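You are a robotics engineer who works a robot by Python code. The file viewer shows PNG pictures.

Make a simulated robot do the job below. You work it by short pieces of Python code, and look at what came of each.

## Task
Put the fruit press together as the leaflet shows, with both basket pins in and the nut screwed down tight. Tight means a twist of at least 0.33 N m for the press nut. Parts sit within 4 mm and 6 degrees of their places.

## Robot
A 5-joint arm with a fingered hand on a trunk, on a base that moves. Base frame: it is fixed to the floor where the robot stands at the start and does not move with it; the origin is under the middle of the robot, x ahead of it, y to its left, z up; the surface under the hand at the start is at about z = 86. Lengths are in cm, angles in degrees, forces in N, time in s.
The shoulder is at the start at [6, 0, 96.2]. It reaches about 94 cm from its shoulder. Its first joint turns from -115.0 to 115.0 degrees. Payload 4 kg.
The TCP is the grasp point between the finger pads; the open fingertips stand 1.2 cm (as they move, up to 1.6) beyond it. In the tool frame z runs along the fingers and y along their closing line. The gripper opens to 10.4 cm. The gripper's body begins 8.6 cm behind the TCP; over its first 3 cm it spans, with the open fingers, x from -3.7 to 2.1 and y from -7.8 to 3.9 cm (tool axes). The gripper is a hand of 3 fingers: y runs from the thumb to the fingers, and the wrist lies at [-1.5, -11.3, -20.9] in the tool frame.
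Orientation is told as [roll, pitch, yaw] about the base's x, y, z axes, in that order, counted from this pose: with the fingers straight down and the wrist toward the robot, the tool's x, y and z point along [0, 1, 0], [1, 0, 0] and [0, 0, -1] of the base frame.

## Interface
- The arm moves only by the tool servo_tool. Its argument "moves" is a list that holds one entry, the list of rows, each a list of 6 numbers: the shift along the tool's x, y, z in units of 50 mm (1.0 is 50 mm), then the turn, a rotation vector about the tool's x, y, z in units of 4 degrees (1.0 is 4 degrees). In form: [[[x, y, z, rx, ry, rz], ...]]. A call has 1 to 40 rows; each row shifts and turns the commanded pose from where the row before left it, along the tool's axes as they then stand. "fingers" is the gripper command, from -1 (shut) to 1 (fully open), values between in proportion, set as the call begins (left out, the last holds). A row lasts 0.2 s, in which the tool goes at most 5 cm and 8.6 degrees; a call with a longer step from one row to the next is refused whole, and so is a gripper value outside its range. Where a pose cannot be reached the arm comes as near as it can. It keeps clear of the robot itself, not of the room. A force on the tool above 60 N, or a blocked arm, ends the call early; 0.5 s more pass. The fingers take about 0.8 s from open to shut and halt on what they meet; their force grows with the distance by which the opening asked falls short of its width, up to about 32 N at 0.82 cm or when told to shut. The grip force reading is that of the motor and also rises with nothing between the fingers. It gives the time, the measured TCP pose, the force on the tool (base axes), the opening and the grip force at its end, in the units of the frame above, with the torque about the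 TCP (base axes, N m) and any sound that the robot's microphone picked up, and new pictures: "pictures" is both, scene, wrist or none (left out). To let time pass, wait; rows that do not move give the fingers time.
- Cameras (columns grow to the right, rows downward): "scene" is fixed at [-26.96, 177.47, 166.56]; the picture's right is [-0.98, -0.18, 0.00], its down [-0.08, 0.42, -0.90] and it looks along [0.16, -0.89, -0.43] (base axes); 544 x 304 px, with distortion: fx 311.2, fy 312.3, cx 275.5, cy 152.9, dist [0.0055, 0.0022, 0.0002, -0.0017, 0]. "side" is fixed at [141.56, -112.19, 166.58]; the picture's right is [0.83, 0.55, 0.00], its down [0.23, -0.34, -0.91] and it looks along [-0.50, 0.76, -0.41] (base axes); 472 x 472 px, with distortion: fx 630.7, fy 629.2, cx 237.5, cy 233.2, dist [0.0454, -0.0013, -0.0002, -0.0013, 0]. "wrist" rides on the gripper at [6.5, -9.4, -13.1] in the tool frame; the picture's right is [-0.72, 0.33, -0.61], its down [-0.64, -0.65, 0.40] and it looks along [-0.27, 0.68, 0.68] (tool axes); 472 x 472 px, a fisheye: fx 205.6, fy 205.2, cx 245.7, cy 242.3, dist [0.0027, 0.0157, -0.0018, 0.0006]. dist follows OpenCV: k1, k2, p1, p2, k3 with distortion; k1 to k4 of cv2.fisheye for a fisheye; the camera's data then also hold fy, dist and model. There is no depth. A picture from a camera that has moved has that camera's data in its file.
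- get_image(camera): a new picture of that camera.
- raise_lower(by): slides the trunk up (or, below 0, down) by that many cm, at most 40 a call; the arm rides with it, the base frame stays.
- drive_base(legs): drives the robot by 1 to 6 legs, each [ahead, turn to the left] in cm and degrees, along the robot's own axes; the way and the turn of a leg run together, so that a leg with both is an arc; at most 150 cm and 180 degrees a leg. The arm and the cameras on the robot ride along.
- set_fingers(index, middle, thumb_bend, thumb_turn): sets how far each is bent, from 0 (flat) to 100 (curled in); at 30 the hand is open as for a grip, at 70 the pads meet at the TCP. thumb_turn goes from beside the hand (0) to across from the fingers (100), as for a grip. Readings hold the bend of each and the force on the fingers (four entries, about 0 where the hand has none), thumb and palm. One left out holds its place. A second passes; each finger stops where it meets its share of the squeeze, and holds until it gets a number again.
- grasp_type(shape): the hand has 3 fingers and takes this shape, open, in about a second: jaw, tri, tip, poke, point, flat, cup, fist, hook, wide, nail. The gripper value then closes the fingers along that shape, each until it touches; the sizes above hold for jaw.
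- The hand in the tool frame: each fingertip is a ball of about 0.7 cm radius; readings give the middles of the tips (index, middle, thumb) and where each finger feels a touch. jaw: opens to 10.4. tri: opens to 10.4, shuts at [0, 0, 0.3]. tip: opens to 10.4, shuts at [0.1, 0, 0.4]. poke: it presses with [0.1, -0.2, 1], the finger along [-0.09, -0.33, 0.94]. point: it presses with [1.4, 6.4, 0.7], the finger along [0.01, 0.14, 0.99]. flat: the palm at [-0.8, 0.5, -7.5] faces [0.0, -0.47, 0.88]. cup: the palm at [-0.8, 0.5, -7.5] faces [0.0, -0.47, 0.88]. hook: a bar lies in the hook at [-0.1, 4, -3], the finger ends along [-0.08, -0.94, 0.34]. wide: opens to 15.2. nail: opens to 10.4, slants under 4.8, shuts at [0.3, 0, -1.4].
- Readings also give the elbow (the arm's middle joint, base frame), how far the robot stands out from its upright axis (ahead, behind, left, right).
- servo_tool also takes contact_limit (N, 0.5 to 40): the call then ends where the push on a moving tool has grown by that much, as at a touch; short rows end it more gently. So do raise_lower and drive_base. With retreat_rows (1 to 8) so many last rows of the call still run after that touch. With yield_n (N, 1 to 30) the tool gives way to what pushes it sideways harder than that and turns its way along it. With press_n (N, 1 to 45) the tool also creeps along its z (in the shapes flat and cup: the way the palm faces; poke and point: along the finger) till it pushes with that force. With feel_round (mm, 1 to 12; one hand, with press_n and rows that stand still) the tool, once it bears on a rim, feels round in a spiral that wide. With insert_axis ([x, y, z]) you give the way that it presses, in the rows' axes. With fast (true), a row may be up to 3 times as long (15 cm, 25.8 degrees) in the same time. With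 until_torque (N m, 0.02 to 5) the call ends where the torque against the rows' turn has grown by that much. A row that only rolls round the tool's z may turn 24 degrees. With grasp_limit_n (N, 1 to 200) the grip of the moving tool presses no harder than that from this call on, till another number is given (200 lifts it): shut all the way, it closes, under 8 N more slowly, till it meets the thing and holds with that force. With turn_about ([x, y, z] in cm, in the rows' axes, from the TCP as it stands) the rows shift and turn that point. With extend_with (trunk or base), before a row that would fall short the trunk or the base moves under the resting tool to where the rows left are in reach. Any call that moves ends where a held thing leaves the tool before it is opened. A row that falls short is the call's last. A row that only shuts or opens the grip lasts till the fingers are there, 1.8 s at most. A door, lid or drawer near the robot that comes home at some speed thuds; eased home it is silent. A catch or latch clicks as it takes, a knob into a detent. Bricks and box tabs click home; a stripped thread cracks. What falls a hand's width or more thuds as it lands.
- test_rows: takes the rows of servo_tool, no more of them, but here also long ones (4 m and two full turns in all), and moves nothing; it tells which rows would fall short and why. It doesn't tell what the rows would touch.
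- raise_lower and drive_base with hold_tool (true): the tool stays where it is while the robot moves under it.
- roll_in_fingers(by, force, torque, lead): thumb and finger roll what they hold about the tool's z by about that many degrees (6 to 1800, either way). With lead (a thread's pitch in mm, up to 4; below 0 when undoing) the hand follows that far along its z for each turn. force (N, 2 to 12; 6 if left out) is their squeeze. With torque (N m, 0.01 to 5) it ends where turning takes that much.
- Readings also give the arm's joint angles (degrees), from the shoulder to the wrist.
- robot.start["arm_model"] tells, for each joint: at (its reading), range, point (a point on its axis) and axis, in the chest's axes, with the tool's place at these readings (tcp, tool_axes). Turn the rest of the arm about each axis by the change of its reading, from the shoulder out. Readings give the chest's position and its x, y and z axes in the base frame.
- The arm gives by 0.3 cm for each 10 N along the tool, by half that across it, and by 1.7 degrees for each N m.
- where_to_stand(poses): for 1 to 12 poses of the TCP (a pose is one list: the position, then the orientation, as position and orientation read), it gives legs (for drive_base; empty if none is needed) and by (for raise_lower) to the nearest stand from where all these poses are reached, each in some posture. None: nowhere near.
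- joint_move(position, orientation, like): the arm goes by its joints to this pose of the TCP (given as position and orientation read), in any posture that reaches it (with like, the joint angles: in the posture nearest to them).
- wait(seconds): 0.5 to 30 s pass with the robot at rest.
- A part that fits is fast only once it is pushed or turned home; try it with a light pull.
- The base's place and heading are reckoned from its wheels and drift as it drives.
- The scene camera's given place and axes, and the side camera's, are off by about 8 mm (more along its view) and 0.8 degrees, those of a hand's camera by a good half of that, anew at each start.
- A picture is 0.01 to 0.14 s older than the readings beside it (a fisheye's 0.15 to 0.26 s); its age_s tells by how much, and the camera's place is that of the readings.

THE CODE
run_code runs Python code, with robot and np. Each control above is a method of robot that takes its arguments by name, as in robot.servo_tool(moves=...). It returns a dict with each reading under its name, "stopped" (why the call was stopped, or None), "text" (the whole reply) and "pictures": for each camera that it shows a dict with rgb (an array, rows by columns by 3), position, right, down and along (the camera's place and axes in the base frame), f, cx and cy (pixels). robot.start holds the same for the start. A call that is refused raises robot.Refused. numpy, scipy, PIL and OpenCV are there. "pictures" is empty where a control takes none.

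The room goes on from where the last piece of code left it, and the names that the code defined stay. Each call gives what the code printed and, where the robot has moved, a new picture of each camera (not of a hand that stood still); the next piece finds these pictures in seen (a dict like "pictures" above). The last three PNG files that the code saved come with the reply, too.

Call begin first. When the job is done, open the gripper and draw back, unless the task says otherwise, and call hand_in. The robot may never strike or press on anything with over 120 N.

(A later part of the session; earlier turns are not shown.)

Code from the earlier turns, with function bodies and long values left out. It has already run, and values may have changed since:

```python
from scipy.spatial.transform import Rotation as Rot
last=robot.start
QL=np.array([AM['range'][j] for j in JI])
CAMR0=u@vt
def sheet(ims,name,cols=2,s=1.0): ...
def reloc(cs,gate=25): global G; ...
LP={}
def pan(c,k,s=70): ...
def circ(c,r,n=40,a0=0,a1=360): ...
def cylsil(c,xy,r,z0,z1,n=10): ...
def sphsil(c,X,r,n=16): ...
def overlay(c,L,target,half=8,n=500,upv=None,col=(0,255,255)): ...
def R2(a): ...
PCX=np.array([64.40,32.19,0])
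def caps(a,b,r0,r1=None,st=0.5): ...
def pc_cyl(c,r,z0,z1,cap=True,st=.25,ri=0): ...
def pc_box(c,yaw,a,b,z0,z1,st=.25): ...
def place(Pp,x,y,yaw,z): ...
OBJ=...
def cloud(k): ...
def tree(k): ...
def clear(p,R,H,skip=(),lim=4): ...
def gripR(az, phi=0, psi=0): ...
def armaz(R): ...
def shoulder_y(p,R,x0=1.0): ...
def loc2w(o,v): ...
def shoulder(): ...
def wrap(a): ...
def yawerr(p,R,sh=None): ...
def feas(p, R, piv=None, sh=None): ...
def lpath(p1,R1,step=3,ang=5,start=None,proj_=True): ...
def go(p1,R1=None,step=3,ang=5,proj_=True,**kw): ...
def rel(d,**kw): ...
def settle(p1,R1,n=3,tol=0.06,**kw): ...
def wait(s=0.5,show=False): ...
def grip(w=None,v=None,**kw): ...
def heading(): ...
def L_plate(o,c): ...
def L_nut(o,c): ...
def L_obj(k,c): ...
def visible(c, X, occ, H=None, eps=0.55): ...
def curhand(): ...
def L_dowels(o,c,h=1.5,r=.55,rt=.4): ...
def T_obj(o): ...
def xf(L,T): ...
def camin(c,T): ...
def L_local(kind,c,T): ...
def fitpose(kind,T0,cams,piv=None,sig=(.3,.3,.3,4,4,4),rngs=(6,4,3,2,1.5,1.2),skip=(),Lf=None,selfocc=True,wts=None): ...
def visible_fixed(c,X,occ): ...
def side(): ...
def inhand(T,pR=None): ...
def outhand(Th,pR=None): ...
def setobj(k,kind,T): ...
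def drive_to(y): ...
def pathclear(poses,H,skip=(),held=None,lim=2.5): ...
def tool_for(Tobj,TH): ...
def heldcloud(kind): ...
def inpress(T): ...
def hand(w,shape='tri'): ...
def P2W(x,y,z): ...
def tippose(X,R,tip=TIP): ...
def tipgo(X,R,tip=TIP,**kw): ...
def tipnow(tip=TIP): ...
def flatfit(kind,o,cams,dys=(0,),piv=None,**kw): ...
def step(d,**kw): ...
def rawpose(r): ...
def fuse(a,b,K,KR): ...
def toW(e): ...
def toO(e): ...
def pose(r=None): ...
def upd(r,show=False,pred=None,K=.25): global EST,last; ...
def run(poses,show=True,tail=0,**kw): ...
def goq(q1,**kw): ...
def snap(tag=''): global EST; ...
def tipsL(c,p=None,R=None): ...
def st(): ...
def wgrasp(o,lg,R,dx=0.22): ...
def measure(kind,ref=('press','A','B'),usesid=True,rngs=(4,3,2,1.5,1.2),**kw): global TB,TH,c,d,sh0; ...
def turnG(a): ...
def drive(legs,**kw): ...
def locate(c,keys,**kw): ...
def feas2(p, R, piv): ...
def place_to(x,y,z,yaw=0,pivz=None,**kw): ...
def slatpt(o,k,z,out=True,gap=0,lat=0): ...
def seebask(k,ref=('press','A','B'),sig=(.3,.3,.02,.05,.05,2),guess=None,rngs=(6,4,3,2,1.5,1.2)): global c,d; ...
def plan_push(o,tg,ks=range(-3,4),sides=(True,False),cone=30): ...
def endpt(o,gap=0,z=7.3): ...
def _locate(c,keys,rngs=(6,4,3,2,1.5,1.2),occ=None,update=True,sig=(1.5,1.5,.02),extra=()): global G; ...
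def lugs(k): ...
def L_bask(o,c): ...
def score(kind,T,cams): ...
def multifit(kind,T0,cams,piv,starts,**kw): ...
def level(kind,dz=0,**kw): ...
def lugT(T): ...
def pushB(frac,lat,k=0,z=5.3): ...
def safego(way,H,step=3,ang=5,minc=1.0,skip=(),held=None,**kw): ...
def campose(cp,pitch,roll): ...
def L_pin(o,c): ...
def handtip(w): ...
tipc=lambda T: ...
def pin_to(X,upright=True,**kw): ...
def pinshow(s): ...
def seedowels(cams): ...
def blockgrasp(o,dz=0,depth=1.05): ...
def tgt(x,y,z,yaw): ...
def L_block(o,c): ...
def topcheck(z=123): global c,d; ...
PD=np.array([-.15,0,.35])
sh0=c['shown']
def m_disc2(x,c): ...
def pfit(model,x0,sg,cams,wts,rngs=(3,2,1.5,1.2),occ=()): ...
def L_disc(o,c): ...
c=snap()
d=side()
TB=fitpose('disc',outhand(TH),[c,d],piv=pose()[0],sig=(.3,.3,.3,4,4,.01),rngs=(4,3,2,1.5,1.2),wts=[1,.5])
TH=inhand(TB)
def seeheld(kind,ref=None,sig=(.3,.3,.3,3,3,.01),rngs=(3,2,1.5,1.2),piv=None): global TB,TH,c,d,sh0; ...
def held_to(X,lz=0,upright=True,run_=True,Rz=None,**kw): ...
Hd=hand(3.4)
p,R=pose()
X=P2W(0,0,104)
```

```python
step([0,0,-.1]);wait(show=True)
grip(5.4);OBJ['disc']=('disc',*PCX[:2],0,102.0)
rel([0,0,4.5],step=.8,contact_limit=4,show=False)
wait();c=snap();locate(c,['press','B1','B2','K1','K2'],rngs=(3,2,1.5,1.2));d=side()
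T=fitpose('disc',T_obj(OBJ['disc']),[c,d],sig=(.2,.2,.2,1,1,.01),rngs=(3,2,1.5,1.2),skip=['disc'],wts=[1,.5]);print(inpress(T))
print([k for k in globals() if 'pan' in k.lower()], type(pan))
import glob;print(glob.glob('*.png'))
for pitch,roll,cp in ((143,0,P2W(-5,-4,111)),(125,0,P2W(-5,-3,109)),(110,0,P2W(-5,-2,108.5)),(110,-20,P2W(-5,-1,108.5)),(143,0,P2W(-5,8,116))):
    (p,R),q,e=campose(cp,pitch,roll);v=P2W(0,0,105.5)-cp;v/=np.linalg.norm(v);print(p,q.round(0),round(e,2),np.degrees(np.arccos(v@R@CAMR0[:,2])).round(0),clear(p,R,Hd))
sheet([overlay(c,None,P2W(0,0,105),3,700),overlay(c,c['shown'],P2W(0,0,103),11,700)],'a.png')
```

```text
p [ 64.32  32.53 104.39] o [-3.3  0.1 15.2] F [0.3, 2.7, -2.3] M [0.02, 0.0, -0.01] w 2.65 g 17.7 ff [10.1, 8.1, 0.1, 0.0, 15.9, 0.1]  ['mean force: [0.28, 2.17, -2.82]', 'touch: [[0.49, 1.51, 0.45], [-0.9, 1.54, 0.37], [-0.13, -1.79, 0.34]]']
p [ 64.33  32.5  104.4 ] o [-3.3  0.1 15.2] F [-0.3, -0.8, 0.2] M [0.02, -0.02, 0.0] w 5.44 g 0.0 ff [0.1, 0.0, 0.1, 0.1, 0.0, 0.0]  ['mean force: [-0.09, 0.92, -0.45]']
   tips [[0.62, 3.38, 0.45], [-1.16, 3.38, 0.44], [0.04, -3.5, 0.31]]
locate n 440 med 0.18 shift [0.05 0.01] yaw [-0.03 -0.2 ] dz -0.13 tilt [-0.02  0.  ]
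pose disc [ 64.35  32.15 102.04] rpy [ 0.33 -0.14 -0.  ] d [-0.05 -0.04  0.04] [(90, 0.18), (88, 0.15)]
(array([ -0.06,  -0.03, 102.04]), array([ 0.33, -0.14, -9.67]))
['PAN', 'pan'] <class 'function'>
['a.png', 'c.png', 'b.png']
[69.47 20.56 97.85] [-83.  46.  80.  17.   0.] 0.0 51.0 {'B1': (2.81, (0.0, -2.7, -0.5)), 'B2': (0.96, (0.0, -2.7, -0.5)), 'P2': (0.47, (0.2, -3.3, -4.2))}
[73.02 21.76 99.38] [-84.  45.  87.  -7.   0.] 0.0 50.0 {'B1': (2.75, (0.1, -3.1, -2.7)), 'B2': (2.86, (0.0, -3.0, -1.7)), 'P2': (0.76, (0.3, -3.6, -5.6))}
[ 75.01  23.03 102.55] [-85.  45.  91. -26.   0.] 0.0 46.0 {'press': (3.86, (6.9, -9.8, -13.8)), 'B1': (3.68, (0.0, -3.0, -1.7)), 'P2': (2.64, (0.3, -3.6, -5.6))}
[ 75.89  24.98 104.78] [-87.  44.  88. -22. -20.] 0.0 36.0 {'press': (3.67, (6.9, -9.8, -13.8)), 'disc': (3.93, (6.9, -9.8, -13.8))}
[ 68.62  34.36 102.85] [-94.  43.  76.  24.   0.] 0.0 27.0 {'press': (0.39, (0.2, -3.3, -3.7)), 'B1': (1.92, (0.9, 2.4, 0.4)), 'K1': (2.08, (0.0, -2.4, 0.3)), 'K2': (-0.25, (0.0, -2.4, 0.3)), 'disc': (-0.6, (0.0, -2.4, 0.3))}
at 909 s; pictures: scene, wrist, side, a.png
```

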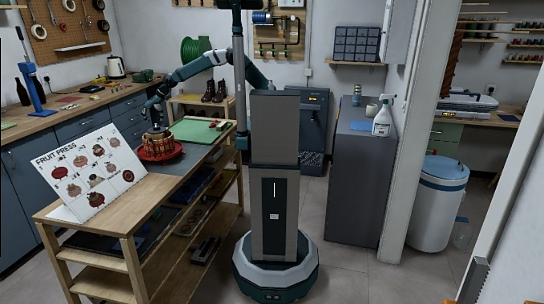

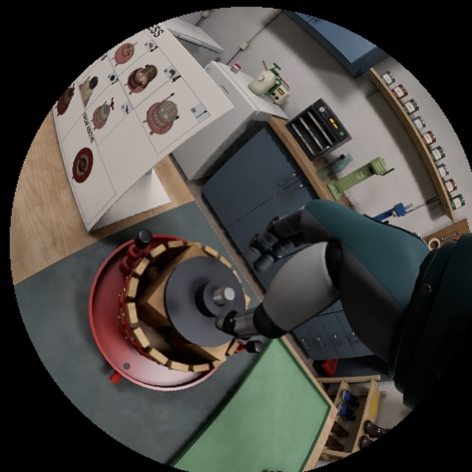

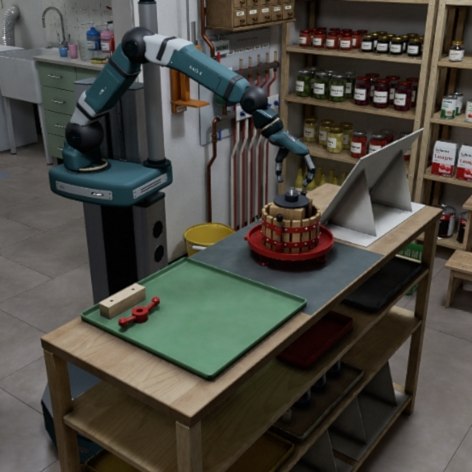

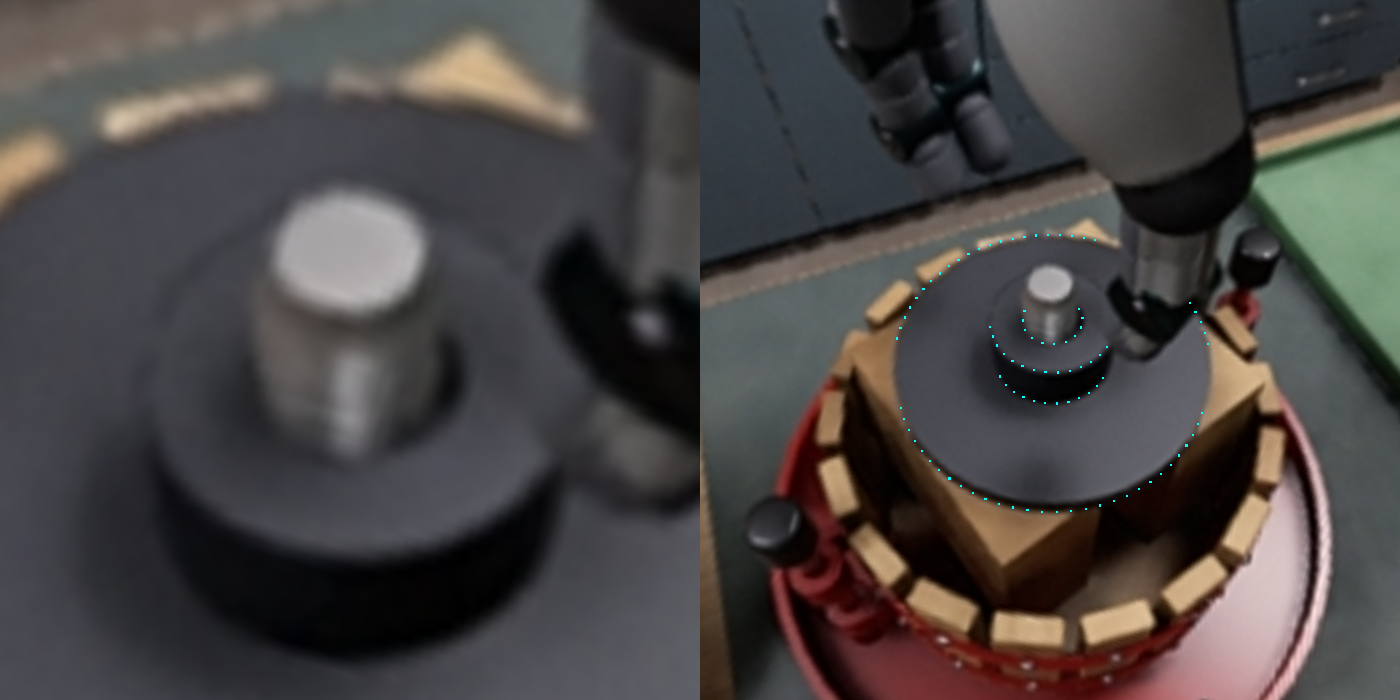

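```python
sheet([pan(LP[k],k) for k in (4,6,7,9)],'a.png')
```

```text
at 909 s; pictures: a.png
```

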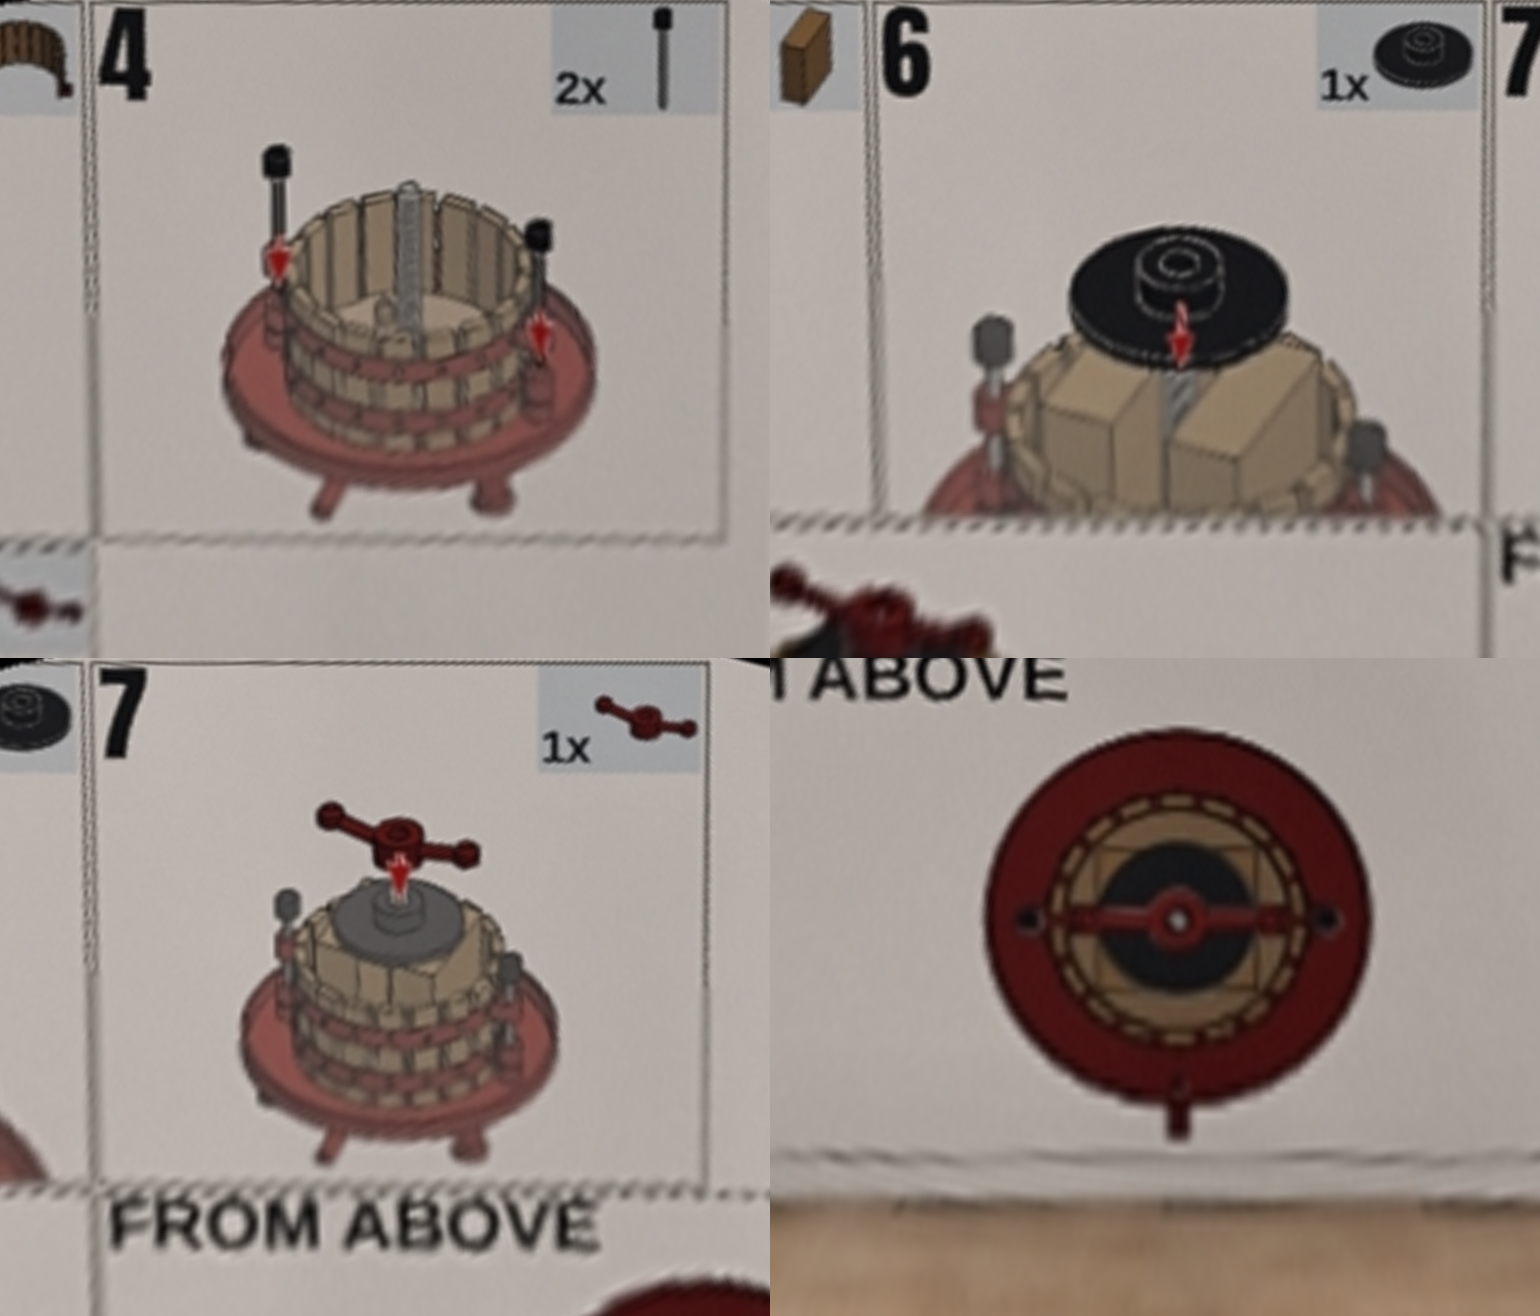

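```python
p,R=pose();safego([(p+[0,0,3],R),((58,12,110),gripR(-8))],hand(5.4))
drive_to(5)
c=snap();reloc(c);locate(c,['press','nut','B1','B2'],rngs=(5,4,3,2,1.5,1.2))
Hd=hand(5.4);Xn=np.array([52.09,-18.03,88.0]);RN=gripR(-26)
p,RN=tippose(Xn+[0,0,4],RN,PD)
safego([((p[0],p[1],102),RN),(p,RN)],Hd)
wait();c=snap();locate(c,['nut'],rngs=(4,3,2,1.5,1.2));sh0=c['shown'];d=side()
sheet([overlay(c,None,Xn,8,700),overlay(c,sh0+tipsL(c),Xn,8,700),overlay(d,None,Xn,8,700),overlay(d,L_obj('nut',d)+tipsL(d),Xn,8,700)],'a.png');print(QL)
```

```text
clear {}
p [ 57.85  12.07 110.14] o [ 0.1 -0.1 -8.4] F [0.1, -0.1, -0.6] M [0.01, 0.0, 0.02] w 5.43 g 0.2 ff [0.0, 0.0, 0.0, 0.0, 0.0, 0.0]  
drive None base [  0.81  11.19 115.32] heading -83.41 shoulder [1.5  5.23] []
reloc n 55 inl 45 med 0.41 G [0.26 0.06] 0.6 tcp shift [-0.06 -0.2   0.  ]
locate n 314 med 0.29 shift [0.04 0.03] yaw [0.2  0.01] dz 0.07 tilt [ 0.05 -0.02]
clear {'holder': (2.47, (0.0, -3.4, 0.3), (52.2, -17.9, 92.4))}
p [ 52.16 -17.99  92.25] o [  0.   -0.  -25.9] F [-0.5, 0.3, 0.1] M [0.01, -0.04, 0.01] w 5.43 g 0.0 ff [0.0, 0.1, 0.1, 0.0, 0.0, 0.0]  
locate n 53 med 0.17 shift [0.11 0.04] yaw [-0.01 -0.04] dz -0.02 tilt [ 0.01 -0.  ]
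[[-112.  112.]
 [ -18.  155.]
 [   2.  147.]
 [-115.  115.]
 [-172.  172.]]
at 917 s; pictures: scene, wrist, side, a.png
```

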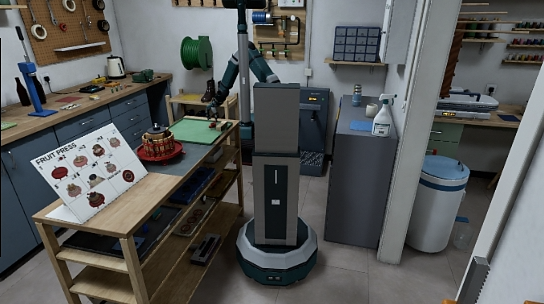

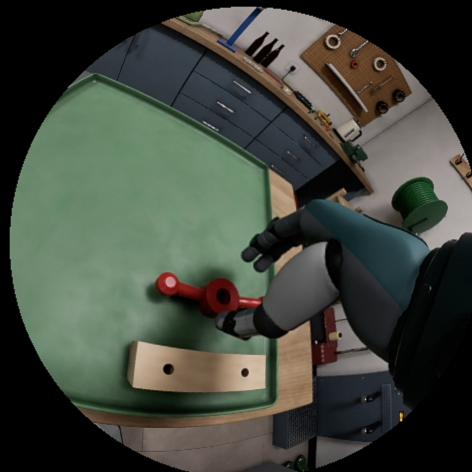

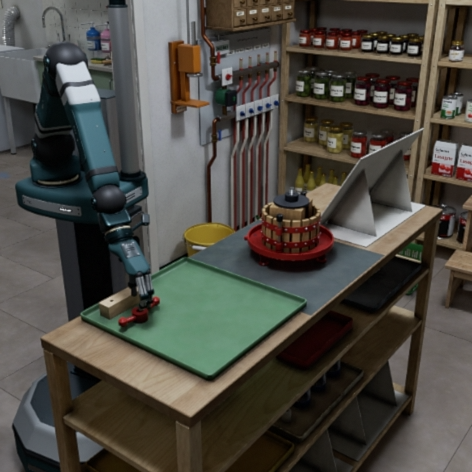

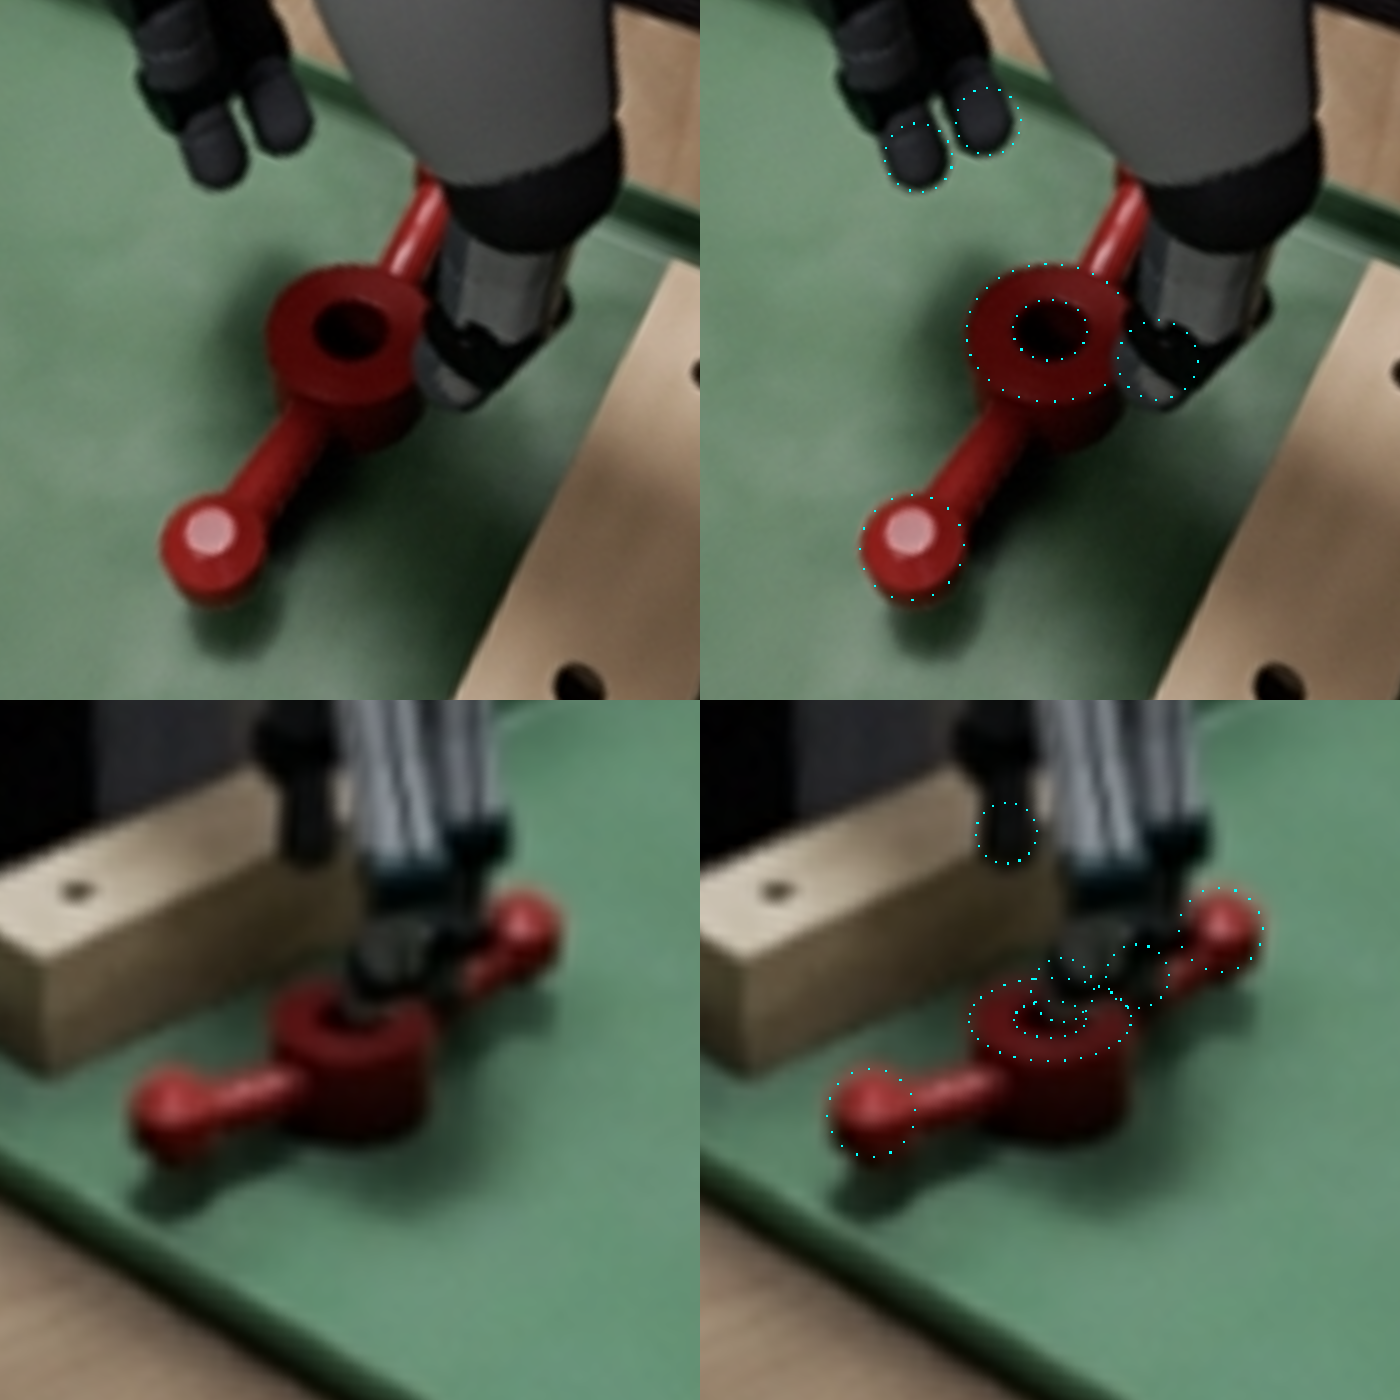

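```python
def barsil(c,a,b,r,n):
    a=np.array(a,float);b=np.array(b,float);t=(b-a)/np.linalg.norm(b-a);o=[]
    P_=a+(b-a)*np.linspace(0,1,n)[:,None];v=P_-np.array(c['position']);nn=np.cross(v,t);nn/=np.linalg.norm(nn,axis=1,keepdims=True)
    return [(P_+s*r*nn,np.tile(t,(n,1))) for s in(1,-1)]
def m_nut2(x,c):
    cx,cy,yaw,z0,zt,ro,rh,lb,zb,rb,za,ra=x;C=np.array([cx,cy,0]);R=R2(yaw);a=np.degrees(np.arctan2(c['position'][1]-cy,c['position'][0]-cx))
    L=[circ(C+[0,0,zt],ro,30),circ(C+[0,0,zt],rh,16),circ(C+[0,0,z0],ro,14,a-70,a+70)]+[sphsil(c,C+R@[0,s*lb,zb],rb) for s in(-1,1)]
    for s in(1,-1):
        f=lambda l:C+R@[0,s*l,za+(zb-za)*l/lb];L+=barsil(c,f(2.4),f(4.5),ra,6)
    return L
xN=pfit(m_nut2,[52.09,-18.03,-.72,86.5,88.82,1.85,.82,5.69,88.82,.98,87.6,.48],[.2,.2,1]+[.3]*9,[c,d],[1,.6])
sheet([overlay(c,m_nut2(xN,c),Xn,8,700),overlay(d,m_nut2(xN,d),Xn,8,700)],'a.png')
for w in (5.4,4.8):
    print(clear(*tippose([xN[0],xN[1],88.0],RN,PD),hand(w)))
```

```text
pfit [ 52.08 -18.03  -0.48  86.48  88.82   1.89   0.83   5.68  88.79   1.01  87.86   0.44] [(83, np.float64(0.13)), (88, np.float64(0.3))]
{'holder': (1.3, (0.0, -3.7, -1.8)), 'nut': (0.87, (0.0, -3.4, 0.3))}
{'holder': (1.49, (0.0, -3.5, -1.8)), 'nut': (0.57, (0.0, -3.1, 0.3))}
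at 917 s; pictures: a.png
```

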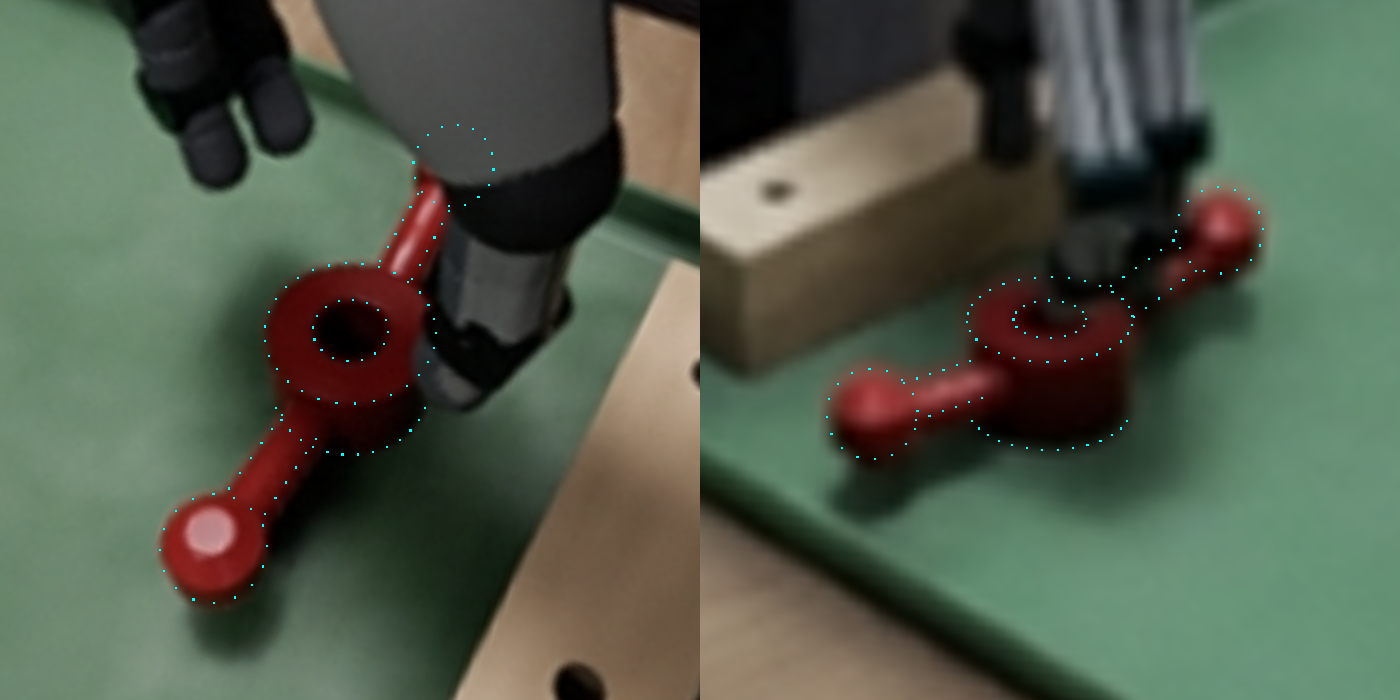

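```python
def L_nut(o,c): return m_nut2([o[1],o[2],o[3],o[4]+.18,o[4]+2.52,1.88,.83,5.68,o[4]+2.49,1.0,o[4]+1.56,.44],c)
OBJ['nut']=('nut',xN[0],xN[1],xN[2],86.3)
Xn=np.array([xN[0],xN[1],87.85]);PD=np.array([-.2,-.05,.35])
grip(5.0)
tipgo(Xn,RN,PD,step=.5,contact_limit=3)
grip(v=-1,grasp_limit_n=12);wait(1,show=True);zpick=pose()[0][2]
oN=OBJ.pop('nut');TH=inhand(T_obj(oN))
rel([0,0,2],step=.4);wait(1,show=True)
seeheld('nut',sig=(.3,.3,.3,3,3,3))
X=TB[0]+[0,0,1.5]
sheet([overlay(c,c['shown']+tipsL(c),X,8,700),overlay(d,d['shown']+tipsL(d),X,8,700)],'a.png')
```

```text
p [ 52.27 -17.96  92.19] o [  0.1  -0.1 -25.9] F [-1.2, -0.9, 1.1] M [-0.02, -0.01, 0.0] w 4.93 g 0.1 ff [0.0, 0.0, 0.0, 0.0, 0.0, 0.0]  ['mean force: [-0.02, -0.02, -0.08]']
   tips [[0.58, 3.23, 0.42], [-1.12, 3.13, 0.42], [-0.03, -3.28, 0.26]]
p [ 52.18 -17.89  88.21] o [  0.   -0.  -25.9] F [-0.7, 0.6, -0.9] M [-0.01, 0.01, 0.03] w 4.94 g 0.0 ff [0.1, 0.0, 0.0, 0.0, 0.1, 0.0]  
p [ 52.18 -17.89  88.21] o [  0.   -0.  -25.9] F [-0.6, 0.4, -0.3] M [0.01, 0.01, -0.02] w 3.22 g 12.5 ff [5.5, 2.4, 0.0, 0.1, 8.4, 0.0]  ['mean force: [0.12, -0.07, -0.08]', 'touch: [[0.54, 1.58, 0.44], [-0.82, 1.67, 0.29], [-0.09, -1.93, 0.21]]']
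   tips [[0.63, 2.12, 0.44], [-1.13, 2.14, 0.26], [0.02, -2.34, 0.3]]
p [ 52.18 -17.89  88.21] o [  0.   -0.  -25.9] F [-0.7, 0.7, 0.0] M [0.02, 0.0, 0.0] w 3.09 g 11.6 ff [7.0, 3.1, 0.1, 0.0, 10.4, 0.1]  ['mean force: [-0.24, -0.16, -0.08]', 'touch: [[0.47, 1.75, 0.42], [-0.89, 1.75, 0.29], [0.0, -1.83, 0.28]]']
p [ 52.17 -17.9   90.23] o [  0.1  -0.1 -25.9] F [0.0, 0.1, -2.8] M [0.0, -0.05, 0.02] w 2.9 g 12.4 ff [6.8, 3.2, 0.1, 0.0, 10.1, 0.0]  ['touch: [[0.6, 1.79, 0.43], [-0.79, 1.85, 0.4], [0.01, -1.77, 0.22]]']
p [ 52.17 -17.9   90.23] o [  0.1  -0.1 -25.9] F [0.2, 0.3, -2.5] M [-0.02, 0.0, 0.0] w 2.95 g 12.2 ff [7.2, 3.1, 0.0, 0.1, 10.6, 0.0]  ['mean force: [0.14, -0.15, -2.91]', 'touch: [[0.58, 1.63, 0.38], [-0.85, 1.78, 0.46], [-0.04, -1.7, 0.33]]']
pose nut [ 52.1  -17.99  88.28] rpy [0.6  0.33 1.13] d [ 0.03  0.03 -0.06] [(57, 0.2), (67, 0.3)]
  in hand [-0.11 -0.04  1.96] in press [-20.56 -47.4   88.28] [ 0.6   0.33 -8.54] [[0.63, 2.12, 0.44], [-1.09, 2.15, 0.46], [-0.14, -2.29, 0.31]]
at 925 s; pictures: scene, wrist, side, a.png
```

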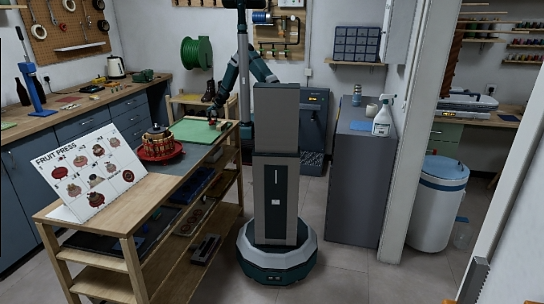

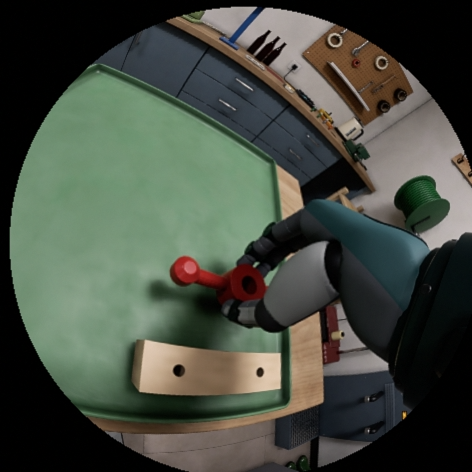

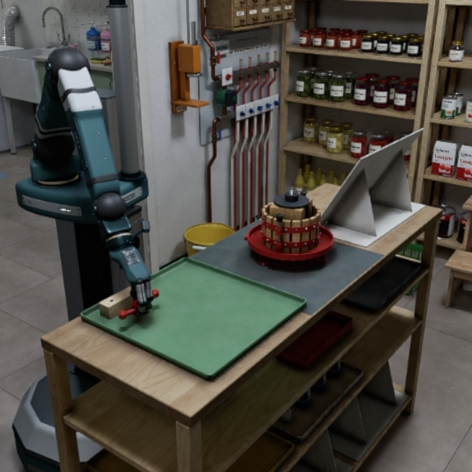

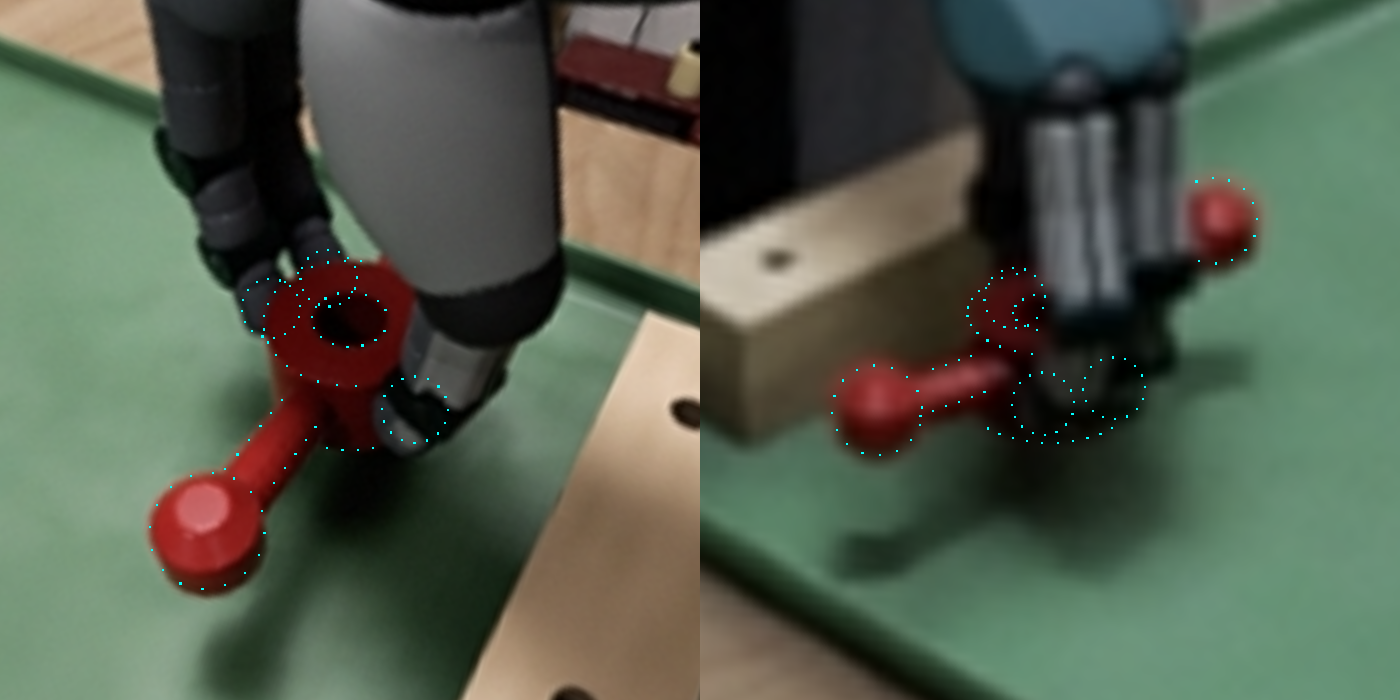

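```python
p,R=pose();Hd=hand(3.4)
safego([(p+[0,0,4],R),((55,-17,100),R)],Hd,step=2,held=('nut',TH),minc=.5)
drive_to(28);st()
c=snap();reloc(c);locate(c,['press','B1','B2','K1','K2','disc'],rngs=(5,4,3,2,1.5,1.2),extra=[heldcloud('nut')])
p,R=pose()
if safego([((56,12,111),R),held_to(P2W(0,0,108.6),run_=False)],Hd,step=2,ang=3,held=('nut',TH)):
    seeheld('nut',ref=('press','B1','B2','K1','K2','disc'),sig=(.2,.2,.2,2,2,2))
    held_to(P2W(0,0,107.0),step=.5,ang=1,contact_limit=3)
    seeheld('nut',ref=('press','B1','B2','K1','K2','disc'),sig=(.2,.2,.2,2,2,2))
    def nutshow():
        X=P2W(0,0,106.5)
        sheet([overlay(c,None,X,8,700),overlay(c,c['shown']+sh0,X,8,700),overlay(d,None,X,8,700),overlay(d,d['shown']+cylsil(d,PCX[:2],.72,104.7,106.5,6),X,8,700)],'a.png')
    nutshow()
```

```text
clear {}
p [ 55.01 -17.02 100.02] o [  0.1  -0.1 -24.1] F [0.1, -0.4, -3.0] M [-0.04, -0.01, -0.01] w 2.94 g 12.3 ff [7.2, 2.5, 0.0, 0.0, 9.9, 0.1]  ['touch: [[0.55, 1.69, 0.46], [-0.83, 1.64, 0.41], [0.06, -1.81, 0.29]]']
drive None base [ -1.57  33.9  115.27] heading -83.61 shoulder [-0.9  27.94] ['touch: [[0.49, 1.7, 0.47], [-0.77, 1.81, 0.46], [-0.01, -1.74, 0.3]]']
p [ 52.25   5.7  100.01] o [  0.1  -0.  -24.3] F [0.9, 0.2, -2.0] M [0.01, 0.02, 0.0] w 2.98 g 12.4 ff [7.5, 3.4, 0.0, 0.0, 10.6, 0.1]  ['mean force: [0.19, 0.39, -2.27]', 'touch: [[0.54, 1.78, 0.44], [-0.73, 1.76, 0.25], [0.01, -1.78, 0.29]]']
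reloc n 24 inl 15 med 0.52 G [-0.17 -0.15] 0.61 tcp shift [-0.53 -0.23  0.  ]
locate n 265 med 0.29 shift [0.12 0.33] yaw [-0.64 -0.02] dz 0.08 tilt [ 0.05 -0.07]
clear {'h_press': (2.09, (63.6, 30.5, 110.6))}
p [ 64.46  32.23 110.56] o [-0.2 -0.6  2. ] F [0.0, 0.3, -2.9] M [0.02, -0.04, 0.01] w 2.98 g 11.9 ff [7.7, 3.3, 0.0, 0.0, 10.5, 0.0]  ['touch: [[0.51, 1.71, 0.4], [-0.77, 1.81, 0.28], [-0.03, -1.86, 0.31]]']
locate n 453 med 0.21 shift [0.03 0.05] yaw [0.04 0.26] dz -0.1 tilt [-0.1   0.02]
pose nut [ 64.54  32.14 108.43] rpy [ 0.27 -0.44 29.15] d [ 0.05 -0.03 -0.06] [(53, 0.13), (71, 0.18)]
  in hand [-0.14  0.03  2.03] in press [  0.13  -0.07 108.43] [ 0.27 -0.44 19.48] [[0.63, 2.12, 0.44], [-1.09, 2.15, 0.46], [-0.04, -2.35, 0.35]]
p [ 64.36  32.34 109.04] o [-0.3 -0.5  2.5] F [0.1, 0.0, -2.0] M [0.01, 0.01, 0.0] w 2.97 g 12.7 ff [7.4, 2.9, 0.0, 0.1, 9.9, 0.0]  ['touch: [[0.5, 1.76, 0.32], [-0.82, 1.8, 0.22], [-0.01, -1.87, 0.29]]']
locate n 450 med 0.19 shift [-0.05 -0.04] yaw [0.04 0.22] dz -0.15 tilt [-0.12 -0.05]
pose nut [ 64.35  32.22 106.87] rpy [ 0.26 -0.84 29.16] d [-0.02  0.02 -0.01] [(55, 0.15), (72, 0.24)]
  in hand [-0.11  0.02  2.04] in press [ -0.04   0.04 106.87] [ 0.26 -0.84 19.49] [[0.63, 2.12, 0.44], [-1.09, 2.15, 0.46], [-0.04, -2.35, 0.35]]
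at 936 s; pictures: scene, wrist, side, a.png
```

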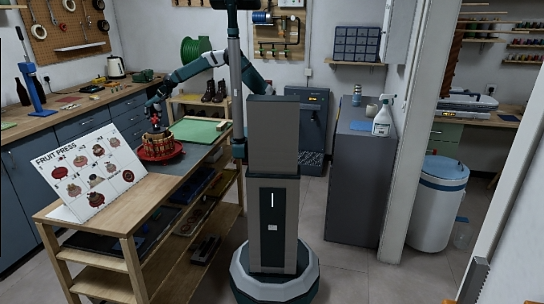

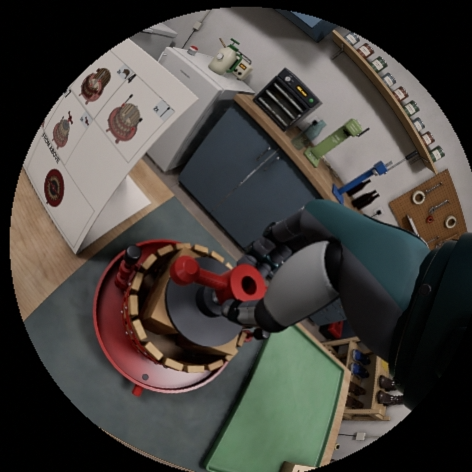

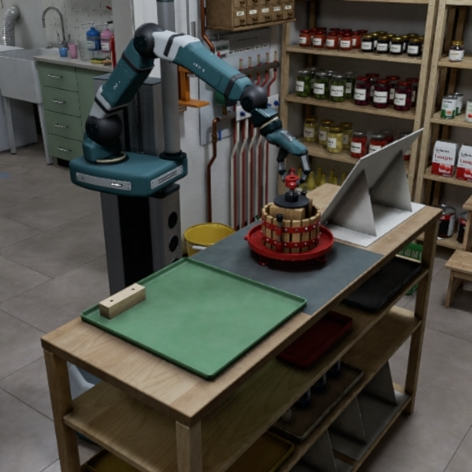

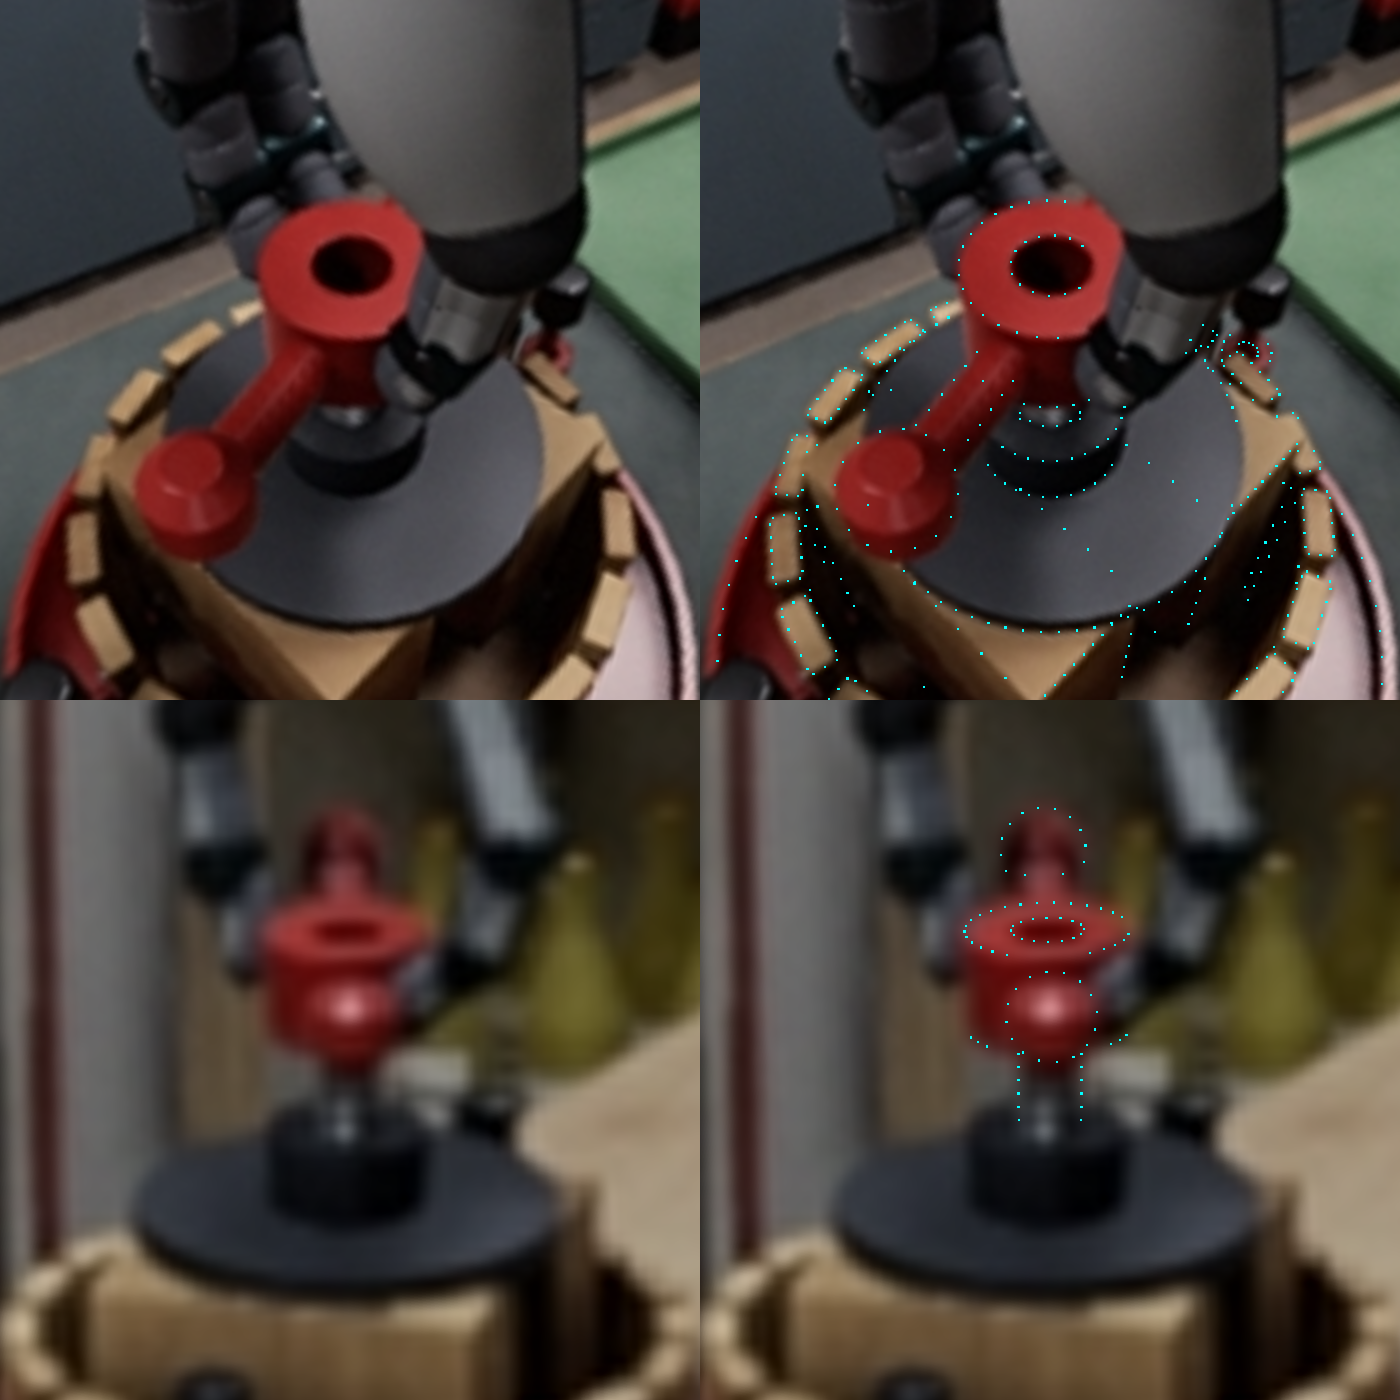

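```python
held_to(P2W(0,0,106.75),step=.2,ang=.5,show=False)
r=rel([0,0,-2.3],step=.15,contact_limit=4);wait(1,show=True);print(r['text'])
seeheld('nut',ref=('press','B1','B2','K1','K2','disc'),sig=(.2,.2,.2,2,2,2));nutshow()
```

```text
p [ 64.28  32.34 108.33] o [-0.8  0.   3.1] F [-0.2, 0.0, -1.6] M [0.0, -0.05, -0.01] w 2.87 g 12.0 ff [7.1, 3.4, 0.0, 0.0, 10.3, 0.0] STOP stopped in row 7: the force on the tool changed by as much as was aske ['touch: [[0.38, 1.66, 0.4], [-0.65, 1.67, 0.43], [0.18, -1.86, 0.31]]']
p [ 64.28  32.34 108.33] o [-0.8  0.   3.1] F [-0.7, 0.8, -0.7] M [-0.05, 0.02, 0.0] w 2.87 g 12.0 ff [7.0, 3.4, 0.1, 0.0, 10.5, 0.1]  ['mean force: [-0.57, 0.87, -1.12]', 'touch: [[0.46, 1.68, 0.39], [-0.68, 1.69, 0.27], [0.14, -1.81, 0.34]]']
time: 938.8
position: [64.38, 31.61, 108.33]
orientation: [-0.8, 0.0, 3.1]
contact_force: [-0.2, 0.0, -1.6]
moment: [0.0, -0.05, -0.01]
grip_width: 2.87
grasp_force: 12.0
shape: jaw
bend: [59.0, 59.0, 58.0, 100.0]
finger forces: [7.1, 3.4, 0.0, 0.0, 10.3, 0.0]
fingertips: [[0.63, 2.12, 0.44], [-1.11, 2.12, 0.34], [-0.06, -2.37, 0.28]]
touch: [[0.38, 1.66, 0.4], [-0.65, 1.67, 0.43], [0.18, -1.86, 0.31]]
joint angles: [-86.4, 31.6, 0.0, 85.8, 0.0, 25.5, -1.5]
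elbow: [19.84, 28.44, 142.26]
joints allow a turn about the tool's z of: [0.0, 0.0]
trunk travel left (down, up): [-66.6, 32.4]
robot x, y, heading: [-1.57, 34.0, -84.4]
stands out: [28.6, 28.6, 71.3, 32.6]
chest position: [-1.5, 34.05, 115.27]
chest axes: [[0.0974, -0.9952, 0.0001], [0.9952, 0.0974, -0.0003], [0.0003, 0.0001, 1.0]]
stopped in row 7: the force on the tool changed by as much as was asked; the commanded pose now lies on the row's line, as far along as the tool got
locate n 447 med 0.19 shift [ 0.05 -0.01] yaw [0.04 0.24] dz -0.1 tilt [-0.07 -0.02]
pose nut [ 64.37  32.23 106.17] rpy [-0.21 -0.47 29.79] d [-0.02  0.04 -0.04] [(56, 0.18), (71, 0.16)]
  in hand [-0.07  0.02  2.08] in press [ -0.02   0.04 106.17] [-0.21 -0.47 20.12] [[0.63, 2.12, 0.44], [-1.11, 2.12, 0.34], [-0.06, -2.37, 0.28]]
at 940 s; pictures: scene, wrist, side, a.png
```

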